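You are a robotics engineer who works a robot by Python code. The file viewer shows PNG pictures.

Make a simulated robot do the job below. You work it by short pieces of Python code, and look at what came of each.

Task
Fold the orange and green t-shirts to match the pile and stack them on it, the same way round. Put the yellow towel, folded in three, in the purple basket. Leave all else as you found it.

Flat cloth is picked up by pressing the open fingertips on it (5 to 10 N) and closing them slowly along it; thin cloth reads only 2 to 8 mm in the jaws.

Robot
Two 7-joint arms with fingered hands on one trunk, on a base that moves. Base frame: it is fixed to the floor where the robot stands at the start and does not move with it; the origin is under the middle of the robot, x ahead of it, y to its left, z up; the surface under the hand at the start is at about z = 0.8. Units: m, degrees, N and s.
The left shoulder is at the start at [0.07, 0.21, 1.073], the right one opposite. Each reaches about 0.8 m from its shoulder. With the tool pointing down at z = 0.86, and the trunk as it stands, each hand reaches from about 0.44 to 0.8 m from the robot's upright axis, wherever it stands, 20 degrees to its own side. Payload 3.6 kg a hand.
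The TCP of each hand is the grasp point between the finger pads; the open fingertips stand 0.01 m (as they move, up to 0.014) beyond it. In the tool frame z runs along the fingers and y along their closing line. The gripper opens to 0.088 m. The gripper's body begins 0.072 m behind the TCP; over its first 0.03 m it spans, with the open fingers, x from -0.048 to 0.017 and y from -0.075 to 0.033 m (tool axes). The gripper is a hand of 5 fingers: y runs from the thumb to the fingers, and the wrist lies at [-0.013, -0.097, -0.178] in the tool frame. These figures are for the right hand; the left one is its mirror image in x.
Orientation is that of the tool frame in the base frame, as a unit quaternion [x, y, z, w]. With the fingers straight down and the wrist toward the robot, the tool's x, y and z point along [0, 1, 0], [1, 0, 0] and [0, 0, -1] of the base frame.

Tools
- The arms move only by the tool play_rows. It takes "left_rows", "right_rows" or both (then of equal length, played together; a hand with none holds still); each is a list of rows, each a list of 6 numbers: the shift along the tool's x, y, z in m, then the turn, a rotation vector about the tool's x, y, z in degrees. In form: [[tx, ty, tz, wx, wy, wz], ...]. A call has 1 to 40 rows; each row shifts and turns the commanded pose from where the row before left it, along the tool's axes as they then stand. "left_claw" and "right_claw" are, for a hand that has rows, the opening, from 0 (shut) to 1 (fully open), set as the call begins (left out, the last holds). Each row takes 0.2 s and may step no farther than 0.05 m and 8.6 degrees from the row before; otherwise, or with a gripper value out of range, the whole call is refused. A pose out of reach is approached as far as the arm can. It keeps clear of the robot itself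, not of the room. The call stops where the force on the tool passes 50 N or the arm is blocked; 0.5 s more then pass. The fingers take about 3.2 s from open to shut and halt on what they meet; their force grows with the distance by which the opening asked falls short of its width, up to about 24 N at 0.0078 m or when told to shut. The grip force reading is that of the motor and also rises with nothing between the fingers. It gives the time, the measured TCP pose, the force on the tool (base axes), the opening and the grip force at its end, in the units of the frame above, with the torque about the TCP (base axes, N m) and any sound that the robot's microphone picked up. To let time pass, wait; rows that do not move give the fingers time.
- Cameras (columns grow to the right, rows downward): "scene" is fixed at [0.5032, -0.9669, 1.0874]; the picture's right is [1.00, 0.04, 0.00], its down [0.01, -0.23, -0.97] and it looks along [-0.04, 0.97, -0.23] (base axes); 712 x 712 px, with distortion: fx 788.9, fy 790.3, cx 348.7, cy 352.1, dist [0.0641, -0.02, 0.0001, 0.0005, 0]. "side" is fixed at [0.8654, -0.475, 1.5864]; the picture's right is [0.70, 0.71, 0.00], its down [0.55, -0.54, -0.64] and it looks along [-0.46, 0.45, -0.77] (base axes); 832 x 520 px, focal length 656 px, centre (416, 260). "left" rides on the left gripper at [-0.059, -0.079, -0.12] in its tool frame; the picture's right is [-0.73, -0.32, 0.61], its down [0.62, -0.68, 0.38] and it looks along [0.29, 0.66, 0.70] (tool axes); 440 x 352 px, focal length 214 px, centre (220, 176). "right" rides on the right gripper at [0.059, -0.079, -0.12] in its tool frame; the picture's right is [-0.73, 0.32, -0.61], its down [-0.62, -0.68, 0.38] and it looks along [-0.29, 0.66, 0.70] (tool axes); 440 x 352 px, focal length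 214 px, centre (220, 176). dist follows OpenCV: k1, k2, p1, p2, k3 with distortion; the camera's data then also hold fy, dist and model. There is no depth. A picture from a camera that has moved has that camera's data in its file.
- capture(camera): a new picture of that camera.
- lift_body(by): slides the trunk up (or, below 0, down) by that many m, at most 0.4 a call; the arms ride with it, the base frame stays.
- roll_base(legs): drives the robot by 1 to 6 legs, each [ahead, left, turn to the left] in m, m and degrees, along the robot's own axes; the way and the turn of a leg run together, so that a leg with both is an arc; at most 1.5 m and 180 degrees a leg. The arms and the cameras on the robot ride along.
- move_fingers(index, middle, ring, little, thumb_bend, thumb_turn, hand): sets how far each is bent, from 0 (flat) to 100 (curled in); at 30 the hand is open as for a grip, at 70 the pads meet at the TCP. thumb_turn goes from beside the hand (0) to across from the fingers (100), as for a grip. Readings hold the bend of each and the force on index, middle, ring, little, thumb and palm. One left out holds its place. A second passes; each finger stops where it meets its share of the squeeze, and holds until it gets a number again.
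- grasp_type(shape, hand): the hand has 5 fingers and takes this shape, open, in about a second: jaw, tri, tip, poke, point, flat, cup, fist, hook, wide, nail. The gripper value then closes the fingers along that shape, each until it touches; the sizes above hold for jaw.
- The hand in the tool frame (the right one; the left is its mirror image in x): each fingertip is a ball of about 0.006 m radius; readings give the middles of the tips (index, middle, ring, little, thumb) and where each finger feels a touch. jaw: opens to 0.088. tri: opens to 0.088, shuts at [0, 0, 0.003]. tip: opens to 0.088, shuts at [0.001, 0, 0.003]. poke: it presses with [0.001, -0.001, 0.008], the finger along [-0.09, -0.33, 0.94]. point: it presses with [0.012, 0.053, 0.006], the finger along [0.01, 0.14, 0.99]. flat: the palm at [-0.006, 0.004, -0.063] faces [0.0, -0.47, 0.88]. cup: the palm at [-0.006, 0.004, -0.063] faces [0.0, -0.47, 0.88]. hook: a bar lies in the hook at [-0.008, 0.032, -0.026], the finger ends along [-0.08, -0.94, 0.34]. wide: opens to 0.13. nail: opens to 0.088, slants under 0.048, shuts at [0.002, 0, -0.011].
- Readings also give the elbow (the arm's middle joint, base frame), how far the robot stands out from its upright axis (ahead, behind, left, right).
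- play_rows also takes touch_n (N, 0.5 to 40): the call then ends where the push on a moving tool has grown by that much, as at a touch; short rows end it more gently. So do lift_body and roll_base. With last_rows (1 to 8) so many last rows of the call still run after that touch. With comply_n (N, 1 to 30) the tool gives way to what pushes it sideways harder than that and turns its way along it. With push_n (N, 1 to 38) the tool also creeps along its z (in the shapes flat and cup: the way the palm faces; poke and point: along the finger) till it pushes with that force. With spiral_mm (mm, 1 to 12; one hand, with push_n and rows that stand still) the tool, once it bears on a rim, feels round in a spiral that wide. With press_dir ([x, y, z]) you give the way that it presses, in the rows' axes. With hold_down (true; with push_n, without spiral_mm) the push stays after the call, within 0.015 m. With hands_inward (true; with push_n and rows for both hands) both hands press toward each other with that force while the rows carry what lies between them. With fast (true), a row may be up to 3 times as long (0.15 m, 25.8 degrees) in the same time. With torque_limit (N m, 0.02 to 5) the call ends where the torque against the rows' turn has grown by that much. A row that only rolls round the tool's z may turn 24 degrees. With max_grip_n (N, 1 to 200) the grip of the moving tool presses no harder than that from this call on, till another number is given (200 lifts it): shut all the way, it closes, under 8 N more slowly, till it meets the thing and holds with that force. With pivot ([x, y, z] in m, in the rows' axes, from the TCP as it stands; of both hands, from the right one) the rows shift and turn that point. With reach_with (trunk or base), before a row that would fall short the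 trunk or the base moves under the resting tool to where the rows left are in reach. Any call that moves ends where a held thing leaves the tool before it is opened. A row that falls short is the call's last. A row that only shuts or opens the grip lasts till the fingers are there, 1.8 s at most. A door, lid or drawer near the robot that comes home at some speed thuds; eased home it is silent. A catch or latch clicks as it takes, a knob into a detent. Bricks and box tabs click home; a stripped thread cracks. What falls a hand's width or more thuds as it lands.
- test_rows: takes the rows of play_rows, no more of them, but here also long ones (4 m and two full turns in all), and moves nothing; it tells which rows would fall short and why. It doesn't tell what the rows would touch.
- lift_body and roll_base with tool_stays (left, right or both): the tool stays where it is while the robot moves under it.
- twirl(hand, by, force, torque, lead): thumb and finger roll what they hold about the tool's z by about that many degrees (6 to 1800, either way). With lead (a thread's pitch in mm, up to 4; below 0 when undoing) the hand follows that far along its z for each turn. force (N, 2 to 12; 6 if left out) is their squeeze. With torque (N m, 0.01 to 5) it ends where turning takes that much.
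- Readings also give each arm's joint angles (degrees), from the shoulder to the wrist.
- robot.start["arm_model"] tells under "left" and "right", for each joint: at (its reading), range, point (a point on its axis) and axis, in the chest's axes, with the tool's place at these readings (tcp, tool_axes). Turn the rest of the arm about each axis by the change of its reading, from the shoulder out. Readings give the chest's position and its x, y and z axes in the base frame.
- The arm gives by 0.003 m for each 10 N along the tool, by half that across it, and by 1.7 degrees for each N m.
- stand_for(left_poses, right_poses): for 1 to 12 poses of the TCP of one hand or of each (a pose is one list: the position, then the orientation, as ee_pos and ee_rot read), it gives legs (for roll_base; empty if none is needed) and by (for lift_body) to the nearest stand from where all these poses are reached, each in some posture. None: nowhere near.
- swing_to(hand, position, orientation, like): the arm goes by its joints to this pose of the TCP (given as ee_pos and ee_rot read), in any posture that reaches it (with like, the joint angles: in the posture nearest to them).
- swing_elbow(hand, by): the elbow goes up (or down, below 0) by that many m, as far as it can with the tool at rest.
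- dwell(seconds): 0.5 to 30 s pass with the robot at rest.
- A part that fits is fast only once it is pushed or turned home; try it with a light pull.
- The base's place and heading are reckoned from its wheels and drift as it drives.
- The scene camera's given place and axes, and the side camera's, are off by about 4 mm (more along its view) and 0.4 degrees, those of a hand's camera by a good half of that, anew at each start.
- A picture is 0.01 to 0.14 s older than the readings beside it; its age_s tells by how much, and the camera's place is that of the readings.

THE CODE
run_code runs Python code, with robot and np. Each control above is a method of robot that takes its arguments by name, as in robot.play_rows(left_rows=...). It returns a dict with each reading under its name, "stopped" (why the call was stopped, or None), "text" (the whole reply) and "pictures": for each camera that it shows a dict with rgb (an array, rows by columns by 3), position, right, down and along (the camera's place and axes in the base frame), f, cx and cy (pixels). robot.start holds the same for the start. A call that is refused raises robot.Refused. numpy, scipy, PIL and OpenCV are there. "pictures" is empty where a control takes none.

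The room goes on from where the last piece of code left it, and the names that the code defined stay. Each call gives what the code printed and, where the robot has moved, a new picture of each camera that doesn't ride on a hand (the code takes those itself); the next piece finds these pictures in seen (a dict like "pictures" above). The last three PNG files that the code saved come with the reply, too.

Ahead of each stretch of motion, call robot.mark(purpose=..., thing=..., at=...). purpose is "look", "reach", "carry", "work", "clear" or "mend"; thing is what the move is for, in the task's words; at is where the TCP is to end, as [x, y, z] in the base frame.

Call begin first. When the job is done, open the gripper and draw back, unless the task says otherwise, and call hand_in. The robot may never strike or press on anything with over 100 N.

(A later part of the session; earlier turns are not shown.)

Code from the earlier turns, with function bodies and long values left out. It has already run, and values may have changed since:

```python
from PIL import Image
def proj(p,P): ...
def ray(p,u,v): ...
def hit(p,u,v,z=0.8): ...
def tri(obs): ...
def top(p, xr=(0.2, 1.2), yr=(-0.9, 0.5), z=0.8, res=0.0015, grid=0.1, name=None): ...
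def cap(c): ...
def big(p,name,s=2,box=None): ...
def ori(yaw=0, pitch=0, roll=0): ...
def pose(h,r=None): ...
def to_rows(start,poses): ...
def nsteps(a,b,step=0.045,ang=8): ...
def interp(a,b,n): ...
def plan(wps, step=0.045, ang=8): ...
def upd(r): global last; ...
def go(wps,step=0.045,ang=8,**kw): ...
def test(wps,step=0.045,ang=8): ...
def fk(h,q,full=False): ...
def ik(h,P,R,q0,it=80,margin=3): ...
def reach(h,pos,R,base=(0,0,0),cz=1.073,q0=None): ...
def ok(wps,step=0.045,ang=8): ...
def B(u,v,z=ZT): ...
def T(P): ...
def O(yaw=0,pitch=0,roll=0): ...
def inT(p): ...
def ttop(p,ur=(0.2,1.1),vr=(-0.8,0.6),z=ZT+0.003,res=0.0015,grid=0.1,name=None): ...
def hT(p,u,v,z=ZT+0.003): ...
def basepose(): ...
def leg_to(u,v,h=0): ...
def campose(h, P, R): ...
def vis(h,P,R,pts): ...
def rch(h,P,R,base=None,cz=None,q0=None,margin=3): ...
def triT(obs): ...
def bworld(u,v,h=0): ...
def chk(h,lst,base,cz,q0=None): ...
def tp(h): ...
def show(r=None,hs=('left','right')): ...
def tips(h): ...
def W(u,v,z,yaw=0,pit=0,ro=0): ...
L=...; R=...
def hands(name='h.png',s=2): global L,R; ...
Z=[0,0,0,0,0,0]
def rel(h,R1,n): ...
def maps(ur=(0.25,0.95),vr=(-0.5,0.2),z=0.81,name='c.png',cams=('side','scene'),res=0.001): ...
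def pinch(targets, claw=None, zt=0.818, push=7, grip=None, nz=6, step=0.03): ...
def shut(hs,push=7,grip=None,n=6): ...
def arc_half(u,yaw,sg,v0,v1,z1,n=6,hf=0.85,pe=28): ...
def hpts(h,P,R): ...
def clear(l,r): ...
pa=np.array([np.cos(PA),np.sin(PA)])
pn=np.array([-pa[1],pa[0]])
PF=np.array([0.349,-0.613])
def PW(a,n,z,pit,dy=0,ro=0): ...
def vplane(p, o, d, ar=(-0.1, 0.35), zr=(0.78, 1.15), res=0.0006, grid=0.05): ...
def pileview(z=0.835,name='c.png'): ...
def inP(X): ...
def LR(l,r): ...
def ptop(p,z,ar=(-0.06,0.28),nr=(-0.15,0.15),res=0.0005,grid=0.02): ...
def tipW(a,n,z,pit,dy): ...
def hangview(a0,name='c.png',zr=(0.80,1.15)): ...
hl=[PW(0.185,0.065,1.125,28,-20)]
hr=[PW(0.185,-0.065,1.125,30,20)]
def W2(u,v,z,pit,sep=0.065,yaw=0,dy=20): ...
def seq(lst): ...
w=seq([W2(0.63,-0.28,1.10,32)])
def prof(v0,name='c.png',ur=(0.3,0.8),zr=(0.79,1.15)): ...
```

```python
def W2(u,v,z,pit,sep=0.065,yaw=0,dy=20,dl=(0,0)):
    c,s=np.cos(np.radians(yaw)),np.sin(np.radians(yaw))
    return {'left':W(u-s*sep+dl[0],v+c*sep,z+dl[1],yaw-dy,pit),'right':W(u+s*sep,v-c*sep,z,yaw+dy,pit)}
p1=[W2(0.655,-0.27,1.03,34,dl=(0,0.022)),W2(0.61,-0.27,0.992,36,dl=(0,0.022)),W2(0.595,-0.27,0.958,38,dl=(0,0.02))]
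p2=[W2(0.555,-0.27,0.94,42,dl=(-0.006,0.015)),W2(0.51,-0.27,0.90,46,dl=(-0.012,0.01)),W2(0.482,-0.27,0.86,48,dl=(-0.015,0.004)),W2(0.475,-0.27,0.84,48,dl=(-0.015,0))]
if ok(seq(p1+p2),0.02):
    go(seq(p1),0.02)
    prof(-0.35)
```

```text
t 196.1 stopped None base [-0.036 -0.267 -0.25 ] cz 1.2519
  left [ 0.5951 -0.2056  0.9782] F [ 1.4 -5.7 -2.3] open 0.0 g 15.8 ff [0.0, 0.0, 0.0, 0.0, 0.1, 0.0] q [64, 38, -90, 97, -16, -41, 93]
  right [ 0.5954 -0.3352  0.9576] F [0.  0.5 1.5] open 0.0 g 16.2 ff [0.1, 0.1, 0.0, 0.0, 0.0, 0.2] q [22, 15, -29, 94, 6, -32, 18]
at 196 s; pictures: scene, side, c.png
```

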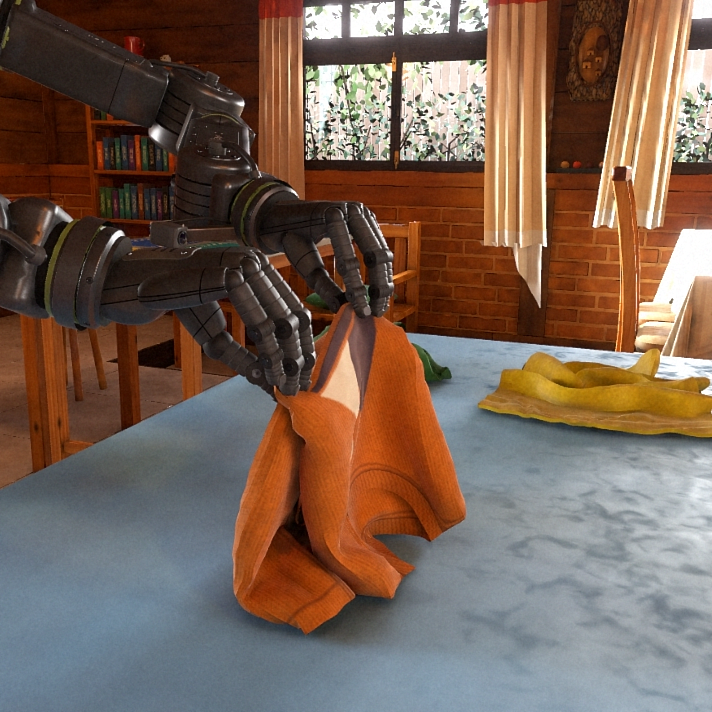

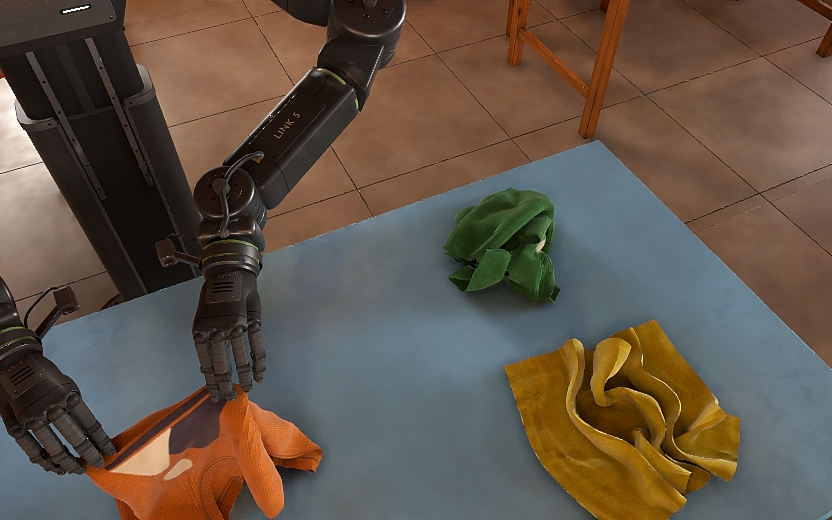

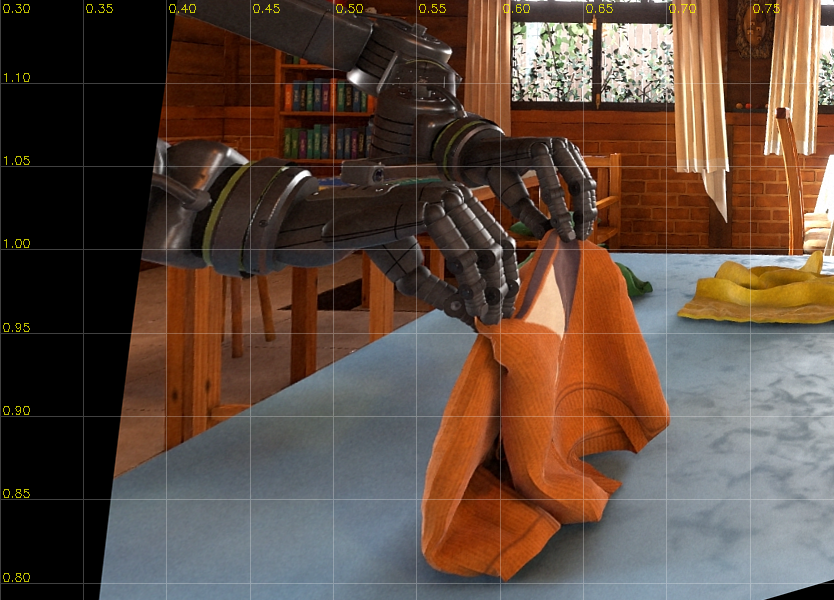

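```python
go(seq(p2),0.02)
maps((0.35,0.8),(-0.5,-0.05),z=0.82,res=0.0007)
```

```text
t 199.3 stopped None base [-0.036 -0.267 -0.25 ] cz 1.2514
  left [ 0.4601 -0.2055  0.84  ] F [ 3.4 -5.6 -1.6] open 0.0 g 15.5 ff [0.1, 0.0, 0.1, 0.0, 0.1, 0.0] q [35, 38, -91, 96, -65, -54, 119]
  right [ 0.4749 -0.3349  0.84  ] F [-0.8  0.1  1.6] open 0.0 g 16.1 ff [0.0, 0.0, 0.0, 0.0, 0.1, 0.1] q [-7, 7, -20, 93, -12, 1, 16]
at 200 s; pictures: scene, side, c.png
```

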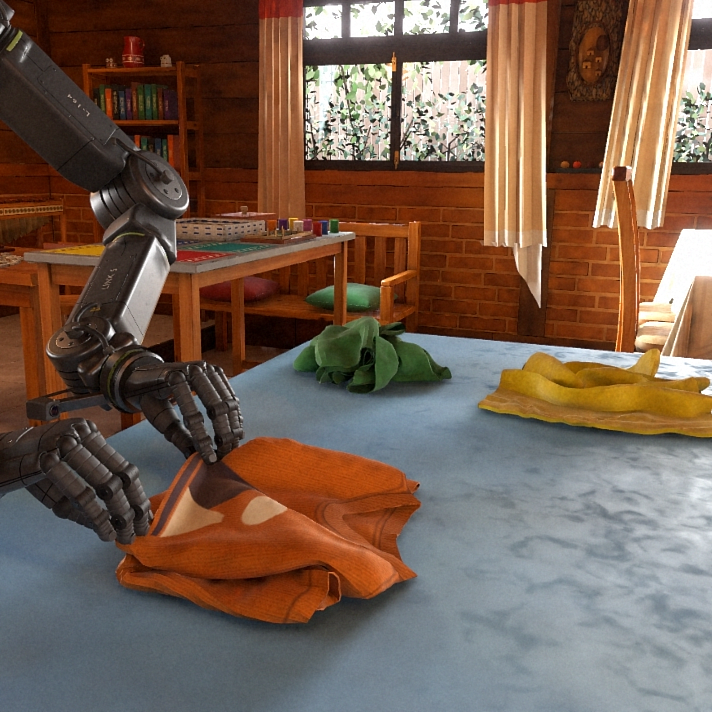

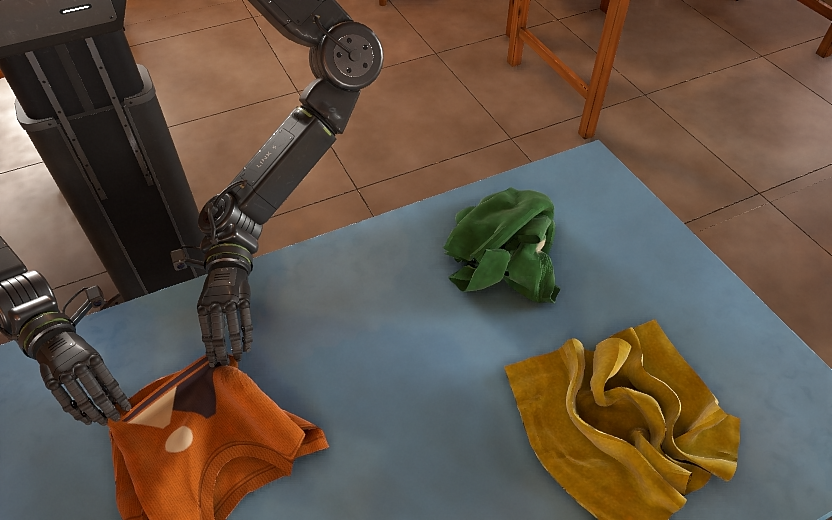

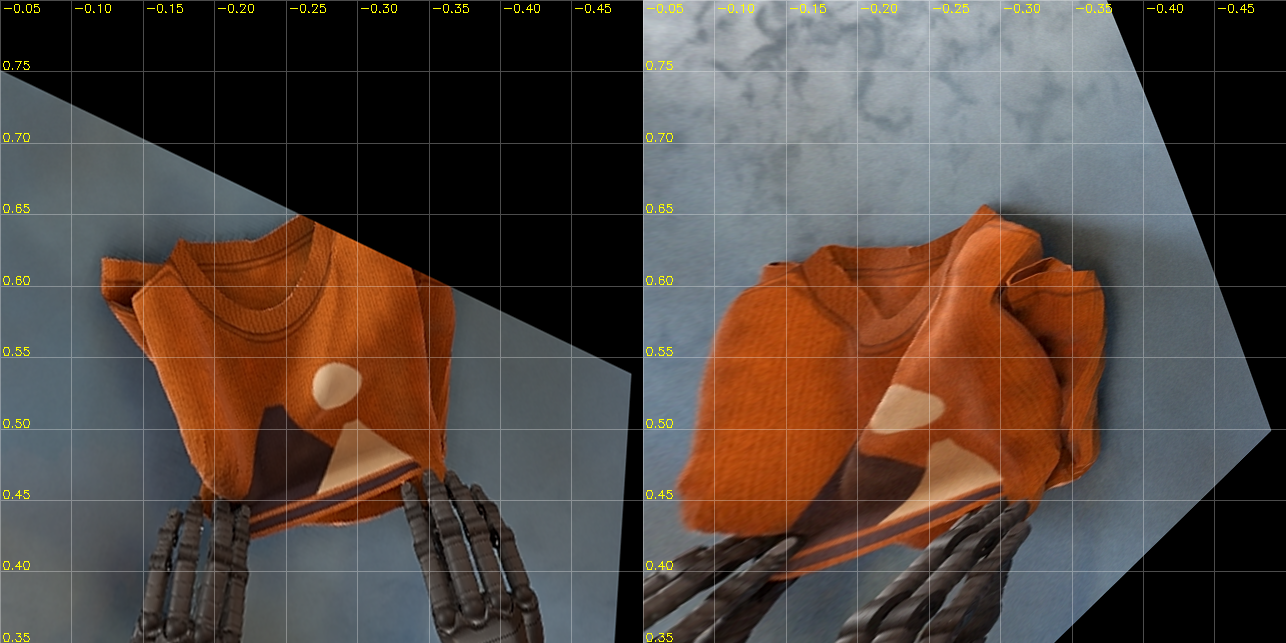

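```python
p1=[W2(0.51,-0.265,0.92,44,dl=(-0.01,0.01)),W2(0.60,-0.25,1.02,38,dl=(0,0.02)),W2(0.73,-0.23,1.05,36,dl=(0,0.02)),W2(0.79,-0.22,1.02,36,dl=(0,0.022))]
p2=[W2(0.745,-0.22,0.985,36,dl=(0,0.022)),W2(0.70,-0.22,0.95,38,dl=(0,0.015)),W2(0.645,-0.22,0.90,42,dl=(0,0.008)),W2(0.61,-0.22,0.86,44),W2(0.595,-0.22,0.838,44)]
if ok(seq(p1+p2),0.035):
    robot.mark(purpose='mend',thing='orange t-shirt, flaps came open',at=list(p2[-1]['left'][0]))
    go(seq(p1+p2),0.035)
    maps((0.45,0.9),(-0.45,0.0),z=0.82,res=0.0007)
```

```text
right hand would fall short: row 14 (row 14: the arm is stretched; short by 0.021 m and 0.0 degrees; another posture of the arm reaches the last pose; with reach_with the robot looks for a place from which the rows are in reach)
at 202 s; pictures: scene, side
```

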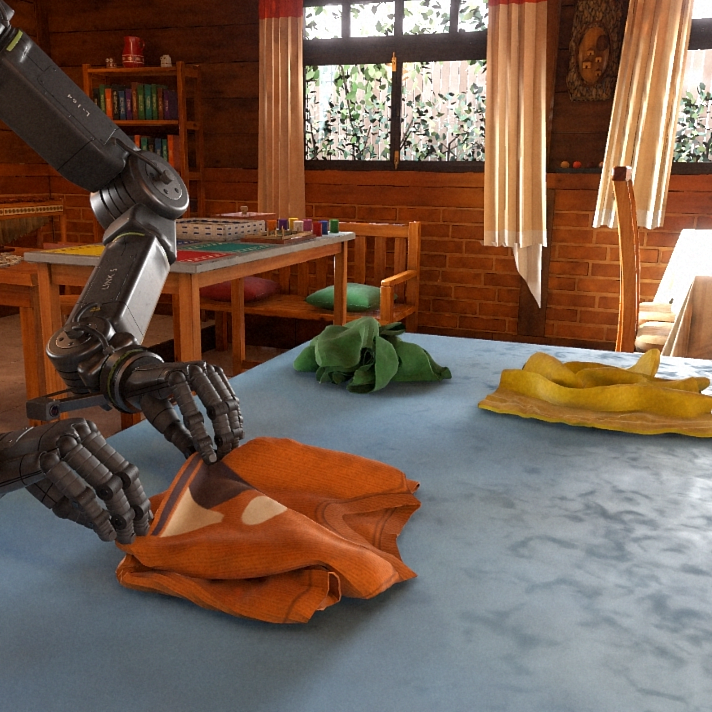

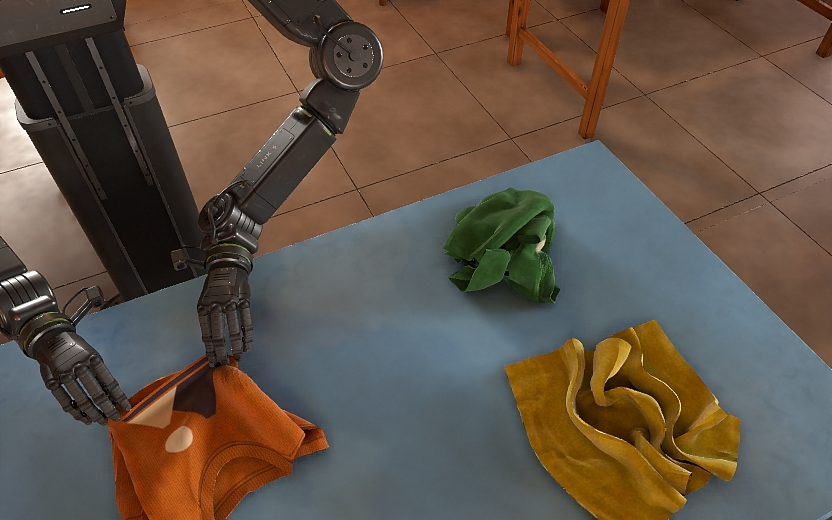

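```python
p1=[W2(0.51,-0.27,0.92,44,dl=(-0.01,0.01)),W2(0.59,-0.27,1.01,38,dl=(0,0.02)),W2(0.66,-0.27,1.04,36,dl=(0,0.02))]
if ok(seq(p1),0.035):
    robot.mark(purpose='mend',thing='orange t-shirt, flaps came open',at=list(B(0.62,-0.22,0.84)))
    go(seq(p1),0.035)
    upd(robot.roll_base(legs=[leg_to(0.085,-0.21)]));show()
    p2=[W2(0.775,-0.21,1.012,36,dl=(0,0.022)),W2(0.72,-0.21,0.98,36,dl=(0,0.022)),W2(0.745,-0.21,0.968,36,dl=(0,0.02)),W2(0.765,-0.21,0.955,36,dl=(0,0.018))]
    p3=[W2(0.72,-0.21,0.94,38,dl=(0,0.015)),W2(0.67,-0.21,0.90,40,dl=(0,0.008)),W2(0.645,-0.21,0.865,42),W2(0.635,-0.21,0.845,42)]
    if ok(seq(p2+p3),0.03):
        go(seq(p2+p3),0.03)
    maps((0.45,0.9),(-0.45,0.0),z=0.82,res=0.0007)
```

```text
t 204.8 stopped None base [-0.036 -0.267 -0.25 ] cz 1.2511
  left [ 0.6597 -0.2056  1.0596] F [ 1.3 -5.6 -3. ] open 0.0 g 16.7 ff [0.0, 0.1, 0.0, 0.0, 0.0, 0.1] q [77, 34, -90, 87, 8, -35, 79]
  right [ 0.6604 -0.3348  1.0399] F [-0.2  0.8  0.5] open 0.0 g 16.0 ff [0.0, 0.1, 0.1, 0.1, 0.1, 0.0] q [40, 14, -31, 85, 16, -42, 15]
t 207.2 stopped None base [ 0.082 -0.216  0.25 ] cz 1.2511
  left [ 0.7806 -0.1459  1.0602] F [ 1.8 -6.  -2.8] open 0.0 g 15.7 ff [0.0, 0.1, 0.1, 0.0, 0.0, 0.0] q [77, 34, -90, 87, 8, -35, 79]
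  right [ 0.7822 -0.2751  1.0404] F [-0.5  0.9  0.8] open 0.0 g 15.8 ff [0.0, 0.1, 0.0, 0.1, 0.0, 0.0] q [40, 14, -31, 85, 16, -42, 15]
t 210.9 stopped None base [ 0.082 -0.216  0.25 ] cz 1.2505
  left [ 0.6358 -0.145   0.8447] F [ 2.1 -4.8 -1.9] open 0.0 g 15.7 ff [0.1, 0.1, 0.1, 0.0, 0.0, 0.0] q [35, 36, -80, 91, -54, -40, 110]
  right [ 0.6348 -0.274   0.8447] F [-0.3 -0.6  1.6] open 0.0 g 7.9 ff [0.0, 0.0, 0.0, 0.0, 0.0, 0.0] q [1, 9, -23, 91, -8, -10, 17]
at 212 s; pictures: scene, side, c.png
```

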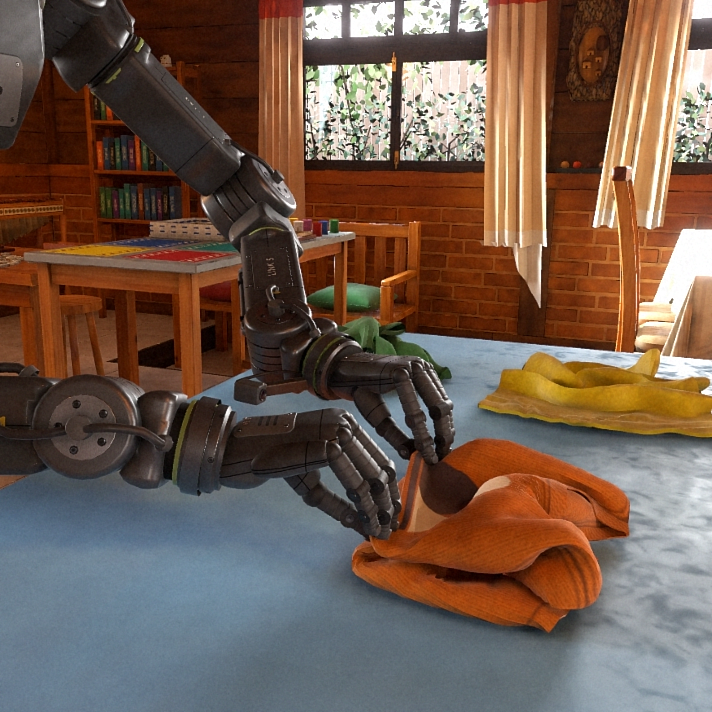

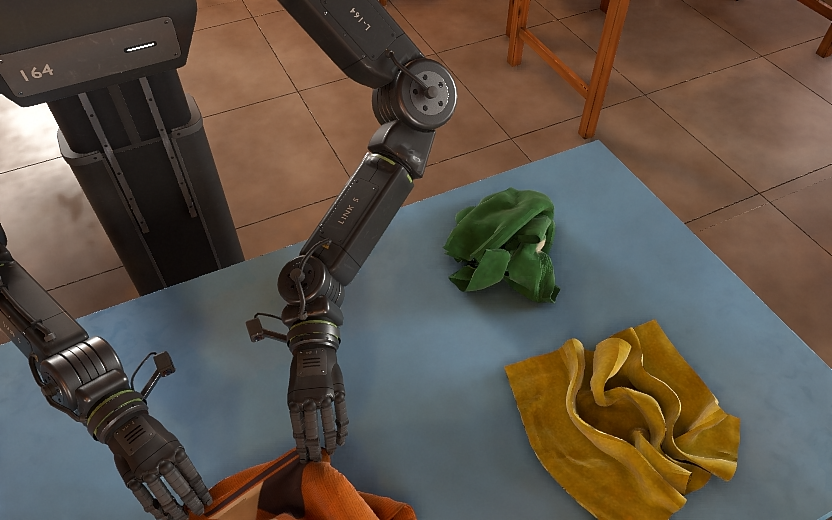

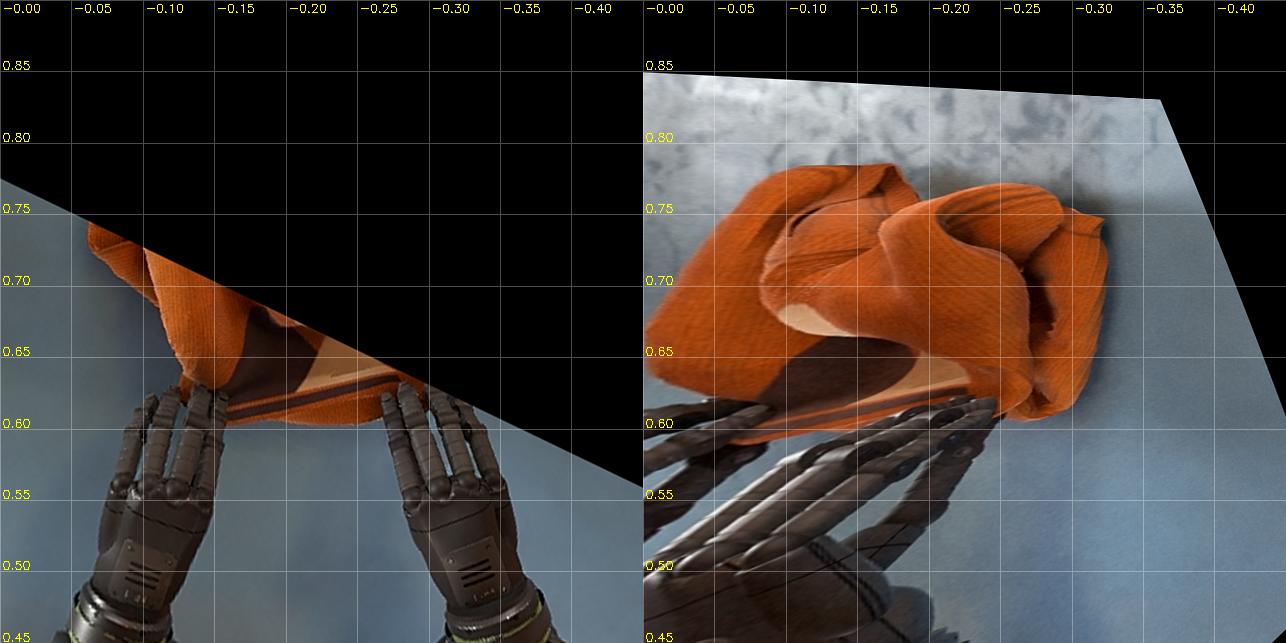

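```python
go(seq([W2(0.60,-0.21,0.842,42)]),0.012)
robot.mark(purpose='clear',thing='orange t-shirt',at=list(B(0.56,-0.14,0.9)))
go(seq([W2(0.595,-0.21,0.845,42)]),0.001,left_claw=0.45,right_claw=0.45)
w=seq([W2(0.57,-0.21,0.87,38),W2(0.60,-0.21,0.95,15,sep=0.09,dy=25),W2(0.66,-0.205,0.97,-5,sep=0.12,dy=30)])
if ok(w,0.035): go(w,0.035)
hands()
Image.fromarray(np.hstack([ttop(p,(0.5,0.9),(-0.4,0.0),z=0.825,res=0.0007,grid=0.05) for p in (L,R)])).save('c.png')
```

```text
t 216.2 stopped None base [ 0.082 -0.216  0.25 ] cz 1.2504
  left [ 0.6002 -0.1447  0.8421] F [ 2.3 -4.3 -2.1] open 0.0 g 16.4 ff [0.1, 0.1, 0.1, 0.0, 0.0, 0.0] q [33, 38, -82, 97, -56, -44, 109]
  right [ 0.6008 -0.2754  0.8421] F [-0.1 -0.4  0.9] open 0.0 g 16.2 ff [0.0, 0.1, 0.0, 0.0, 0.1, 0.0] q [-5, 9, -22, 97, -10, -10, 16]
t 218.2 stopped None base [ 0.082 -0.216  0.25 ] cz 1.2504
  left [ 0.5944 -0.1448  0.8451] F [ 1.2 -2.9 -2. ] open 0.0398 g 0.0 ff [0.0, 0.1, 0.0, 0.0, 0.0, 0.0] q [32, 39, -82, 99, -55, -45, 108]
  right [ 0.5951 -0.2753  0.8449] F [ 0.5 -3.1  0.9] open 0.0389 g 0.1 ff [0.1, 0.1, 0.0, 0.1, 0.0, 0.0] q [-6, 9, -22, 98, -10, -11, 16]
t 220.3 stopped None base [ 0.082 -0.216  0.25 ] cz 1.2506
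  left [ 0.6601 -0.0852  0.9705] F [-0.8  0.5 -0.5] open 0.0398 g 0.0 ff [0.0, 0.0, 0.1, 0.0, 0.1, 0.0] q [82, 42, -96, 94, 68, -51, 30]
  right [ 0.6598 -0.325   0.97  ] F [-0.5 -0.1 -0.1] open 0.0389 g 0.0 ff [0.1, 0.1, 0.1, 0.1, 0.0, 0.0] q [45, 26, -40, 94, 42, -81, 10]
at 220 s; pictures: scene, side, h.png, c.png
```

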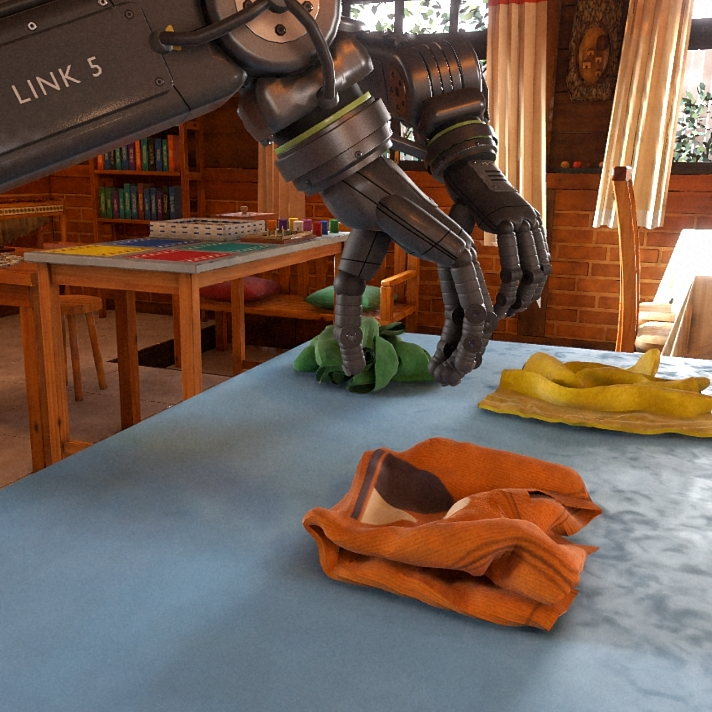

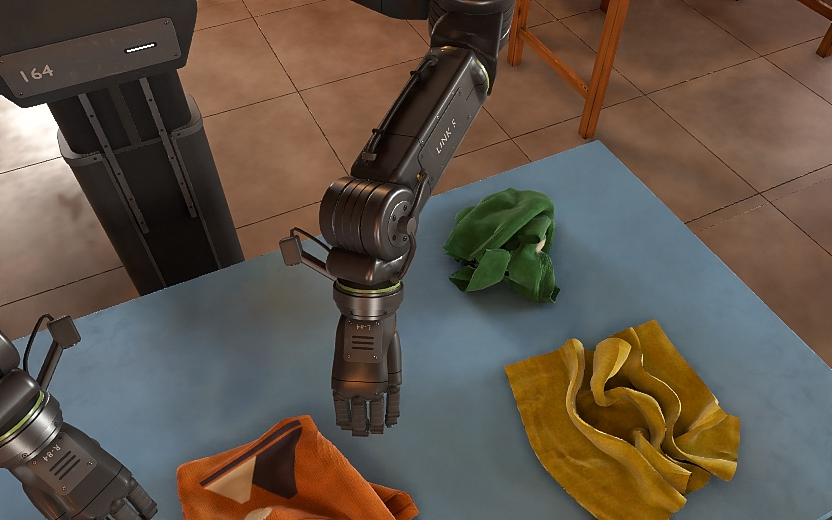

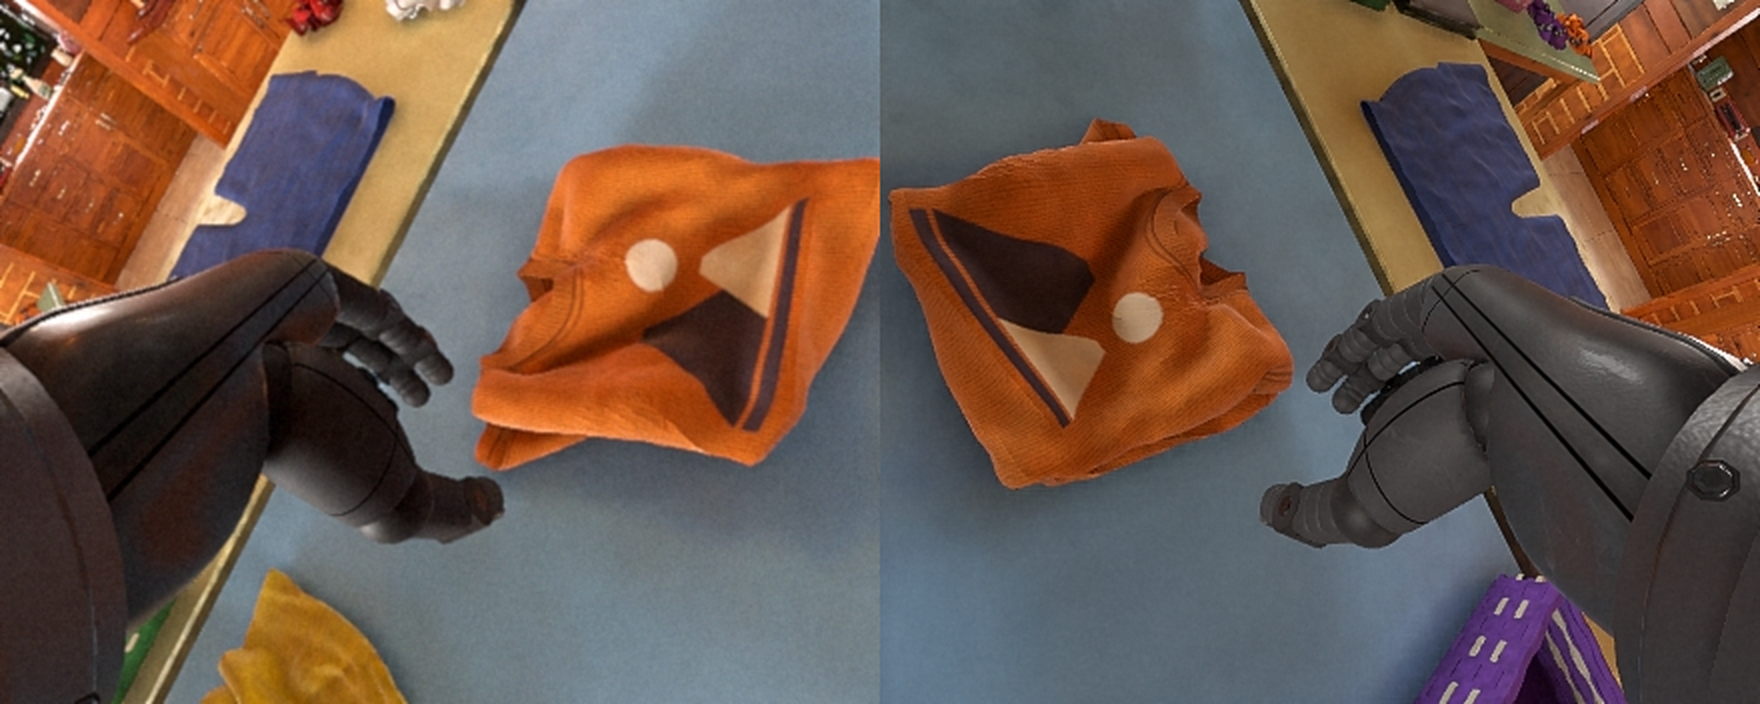

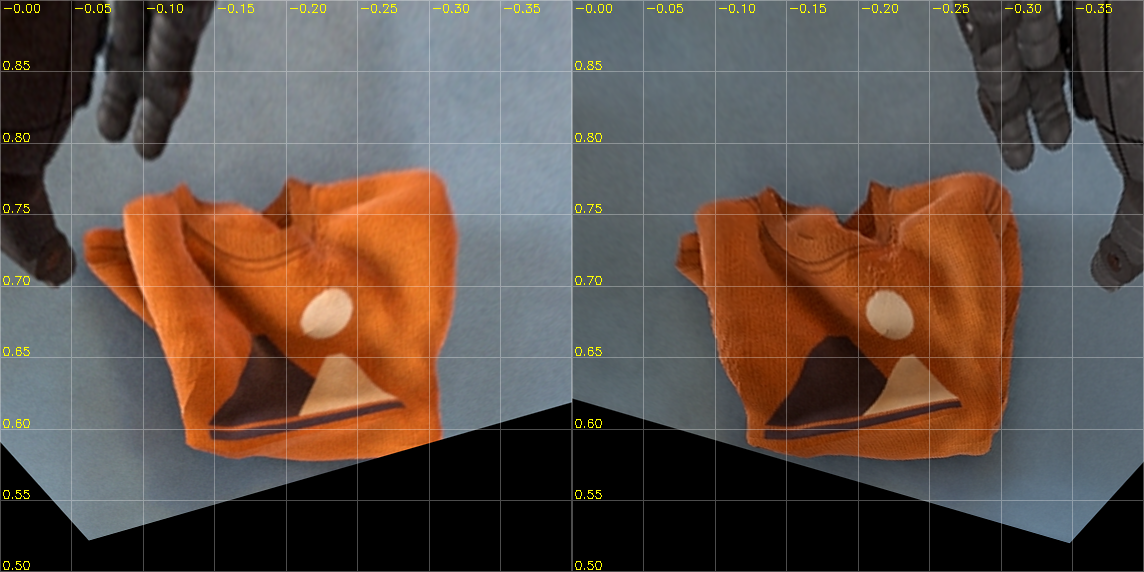

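```python
Cn=cap('scene')
for nm,l,r in [('Lsh',(474,408),(1166,146)),('Rsh',(572,165),(1285,350)),('Lneck',(481,357),(1198,194)),('Rneck',(518,272),(1245,274)),('Lhem',(492,468),(1098,120)),('sun',(651,265),(1137,317))]:
    X,e=LR(l,r);print(nm,X,e)
Image.fromarray(np.hstack([vplane(Cn,np.array([0,v0]),np.array([1,0]),ar=(0.55,0.83),zr=(0.79,0.95),res=0.0004,grid=0.02) for v0 in (-0.285,-0.105)])).save('c.png')
```

```text
Lsh [ 0.7615 -0.0905  0.8184] [0.0015 0.0015]
Rsh [ 0.7547 -0.2824  0.8513] [0.0013 0.0013]
Lneck [ 0.7774 -0.1299  0.8123] [0.0016 0.0016]
Rneck [ 0.7819 -0.2072  0.814 ] [0.0002 0.0002]
Lhem [ 0.728  -0.0567  0.8057] [0.002 0.002]
sun [ 0.6769 -0.2248  0.8311] [0.0001 0.0001]
at 220 s; pictures: c.png
```

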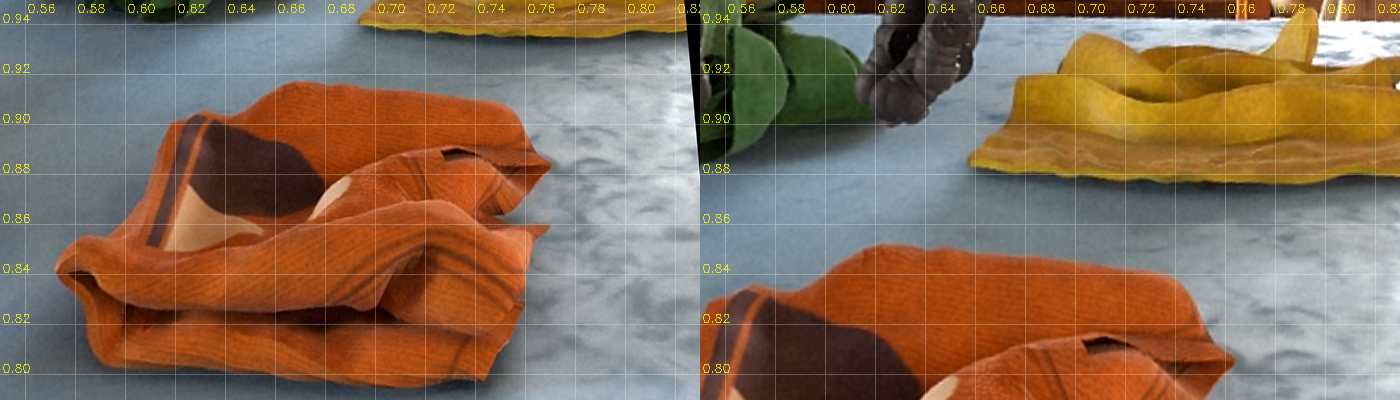

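```python
g={'left':[W(0.752,-0.107,0.88,-12,2),W(0.752,-0.107,0.826,-12,2)],'right':[W(0.752,-0.275,0.89,12,2),W(0.752,-0.275,0.838,12,2)]}
def WW(u,z,pit,vl,vr,dy=14): return {'left':W(u,vl,z,-dy,pit),'right':W(u,vr,z,dy,pit)}
un=[WW(0.735,0.90,4,-0.11,-0.28),WW(0.67,0.97,6,-0.115,-0.29),WW(0.58,0.99,8,-0.12,-0.30),WW(0.49,0.955,8,-0.12,-0.30),WW(0.42,0.89,8,-0.12,-0.30),WW(0.385,0.83,8,-0.12,-0.30)]
if ok({h:g[h]+seq(un)[h] for h in g}):
    robot.mark(purpose='mend',thing='orange t-shirt, open the half fold',at=list(un[-1]['left'][0]))
    go(g,0.03,left_claw=0.55,right_claw=0.55)
    upd(robot.play_rows(left_rows=[Z]*8,right_rows=[Z]*8,left_claw=0,right_claw=0,max_grip_n=14));show()
    go(seq(un[:1]),0.025)
    hands()
```

```text
t 222.3 stopped None base [ 0.082 -0.216  0.25 ] cz 1.2519
  left [ 0.7532 -0.1068  0.8263] F [-0.4 -0.8  0.1] open 0.048 g 0.2 ff [0.0, 0.1, 0.0, 0.1, 0.1, 0.1] q [65, 18, -94, 53, 48, -34, 46]
  right [ 0.7526 -0.2743  0.8381] F [-0.1 -0.6  0.3] open 0.0482 g 0.0 ff [0.0, 0.1, 0.0, 0.0, 0.0, 0.1] q [48, 8, -50, 52, 24, -48, 26]
t 229.7 stopped None base [ 0.082 -0.216  0.25 ] cz 1.2519
  left [ 0.7531 -0.1069  0.8261] F [-0.5 -0.5 -0.1] open 0.0 g 2.3 ff [0.1, 0.1, 0.0, 0.1, 0.1, 0.0] q [65, 18, -94, 53, 47, -34, 46]
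  right [ 0.7528 -0.2744  0.838 ] F [ 0.1 -0.6 -0.3] open 0.0 g 14.3 ff [0.0, 0.0, 0.0, 0.0, 0.0, 0.0] q [48, 8, -50, 52, 24, -48, 26]
t 231.1 stopped None base [ 0.082 -0.216  0.25 ] cz 1.2503
  left [ 0.734  -0.1098  0.9002] F [ 0.1 -0.4 -1.1] open 0.0 g 2.7 ff [0.0, 0.0, 0.0, 0.0, 0.0, 0.0] q [72, 28, -94, 74, 44, -43, 53]
  right [ 0.7348 -0.2799  0.8996] F [-0.3 -0.7  0.2] open 0.0 g 3.1 ff [0.1, 0.0, 0.0, 0.0, 0.0, 0.0] q [47, 16, -50, 72, 25, -59, 29]
at 232 s; pictures: scene, side, h.png
```

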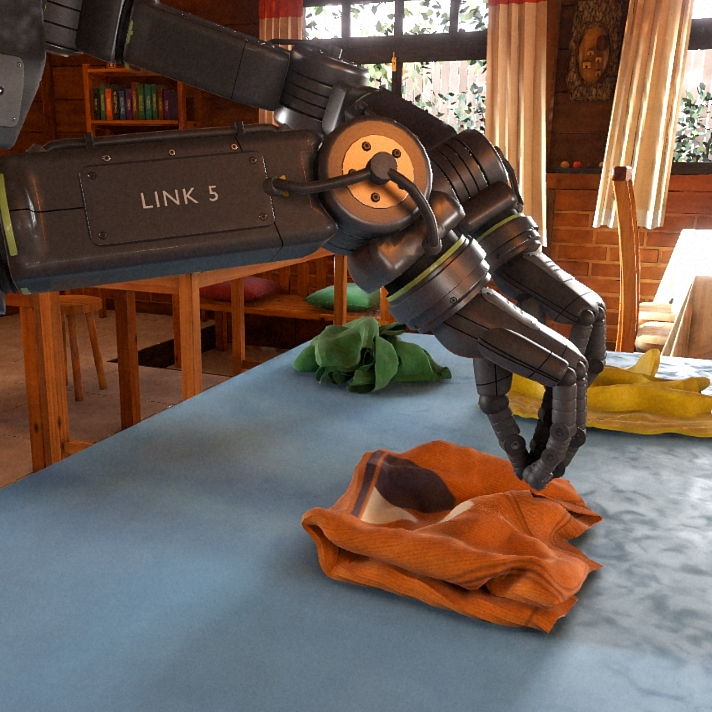

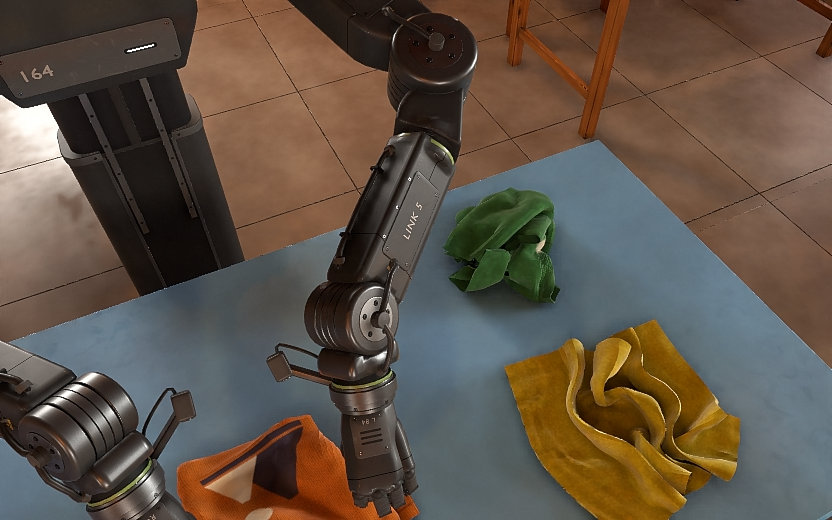

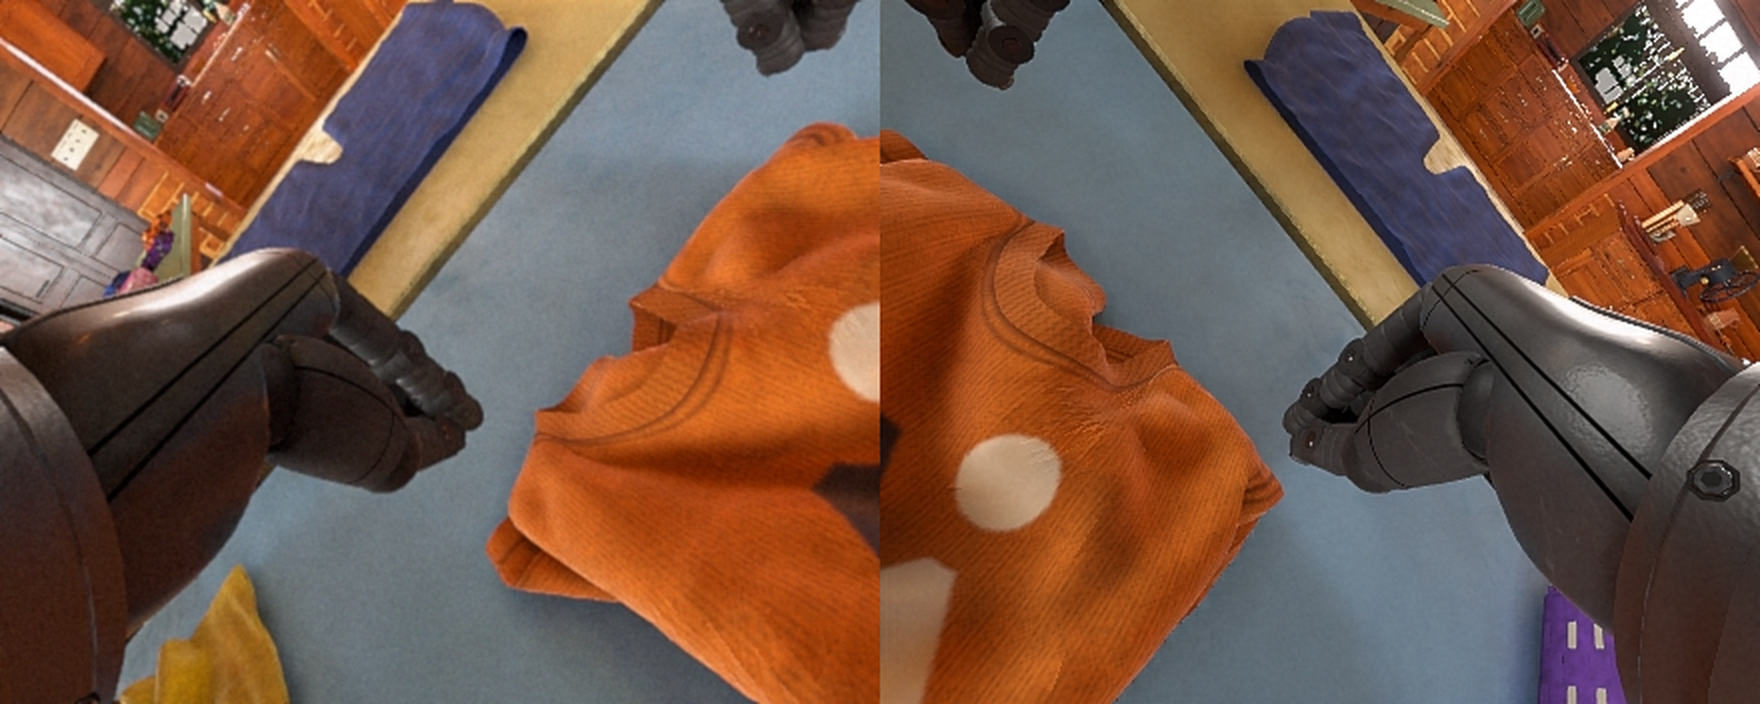

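```python
Image.fromarray(np.hstack([ttop(p,(0.66,0.84),(-0.36,-0.02),z=0.812,res=0.0005,grid=0.02) for p in (L,R)])).save('c.png')
for nm,l,r in [('Lneck',(536,410),(1064,230)),('Rneck',(629,302),(1170,341)),('Rsh',(810,124),(1283,492))]:
    X,e=LR(l,r);print(nm,X,e)
big(cap('scene'),'a.png',4,(440,420,640,650))
```

```text
Lneck [ 0.7847 -0.1271  0.7996] [0.0006 0.0006]
Rneck [ 0.7898 -0.2099  0.7966] [0.0003 0.0003]
Rsh [ 0.76   -0.3116  0.8257] [0.0001 0.0001]
at 233 s; pictures: c.png, a.png
```

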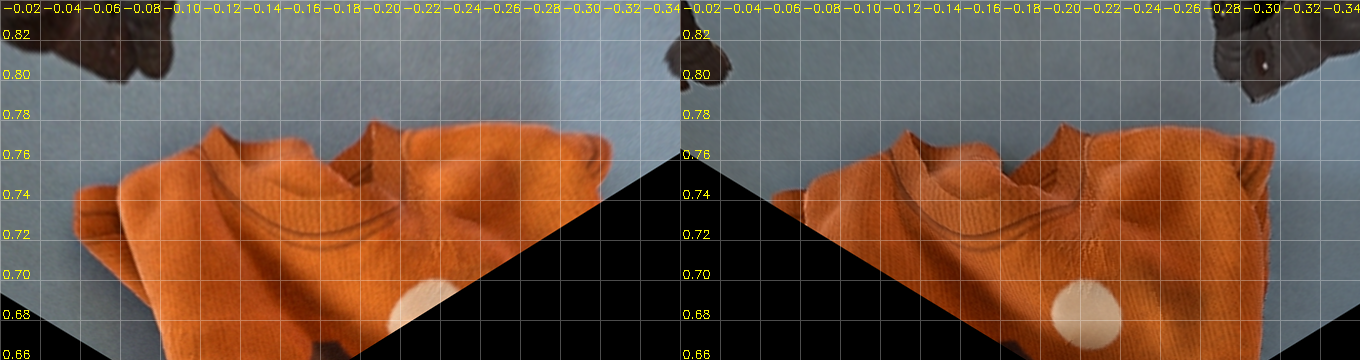

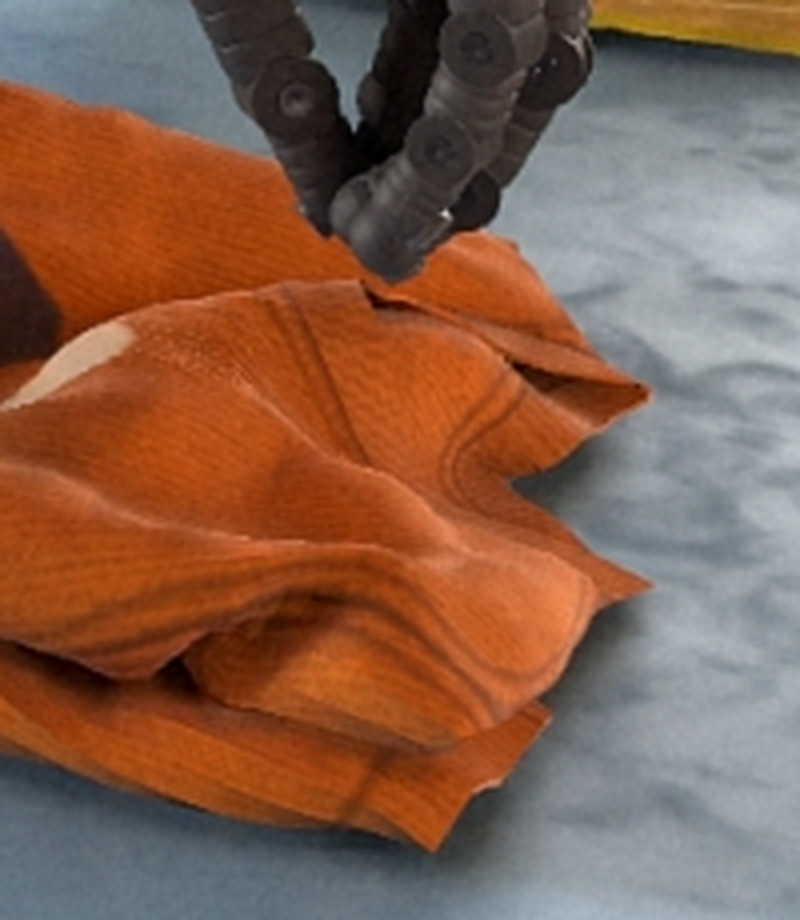

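```python
g={'left':[W(0.771,-0.123,0.85,-24,-2),W(0.771,-0.123,0.816,-24,-2)],'right':[W(0.773,-0.232,0.85,24,-2),W(0.773,-0.232,0.816,24,-2)]}
print(clear(g['left'][1],g['right'][1]))
un=[WW(0.755,0.865,2,-0.122,-0.236,24),WW(0.68,0.965,6,-0.13,-0.26,24),WW(0.58,1.0,8,-0.14,-0.275,24),WW(0.48,0.965,8,-0.14,-0.28,24),WW(0.41,0.895,8,-0.14,-0.28,24),WW(0.375,0.83,8,-0.14,-0.28,24)]
if ok({h:g[h]+seq(un)[h] for h in g}):
    go(g,0.02,left_claw=0.25,right_claw=0.25)
    upd(robot.play_rows(left_rows=[Z]*4,right_rows=[Z]*4,push_n=6));show()
    print(tips('left'),tips('right'))
    shut(['left','right'],push=6,grip=14,n=4)
    go(seq(un[:1]),0.025)
    hands()
```

```text
0.018
right hand would fall short: row 3, 16, 17 (row 3: the arm is stretched; short by 0.033 m and 0.0 degrees; another posture of the arm reaches the last pose; with reach_with the robot looks for a place from which the rows are in reach)
at 233 s; pictures: scene, side
```

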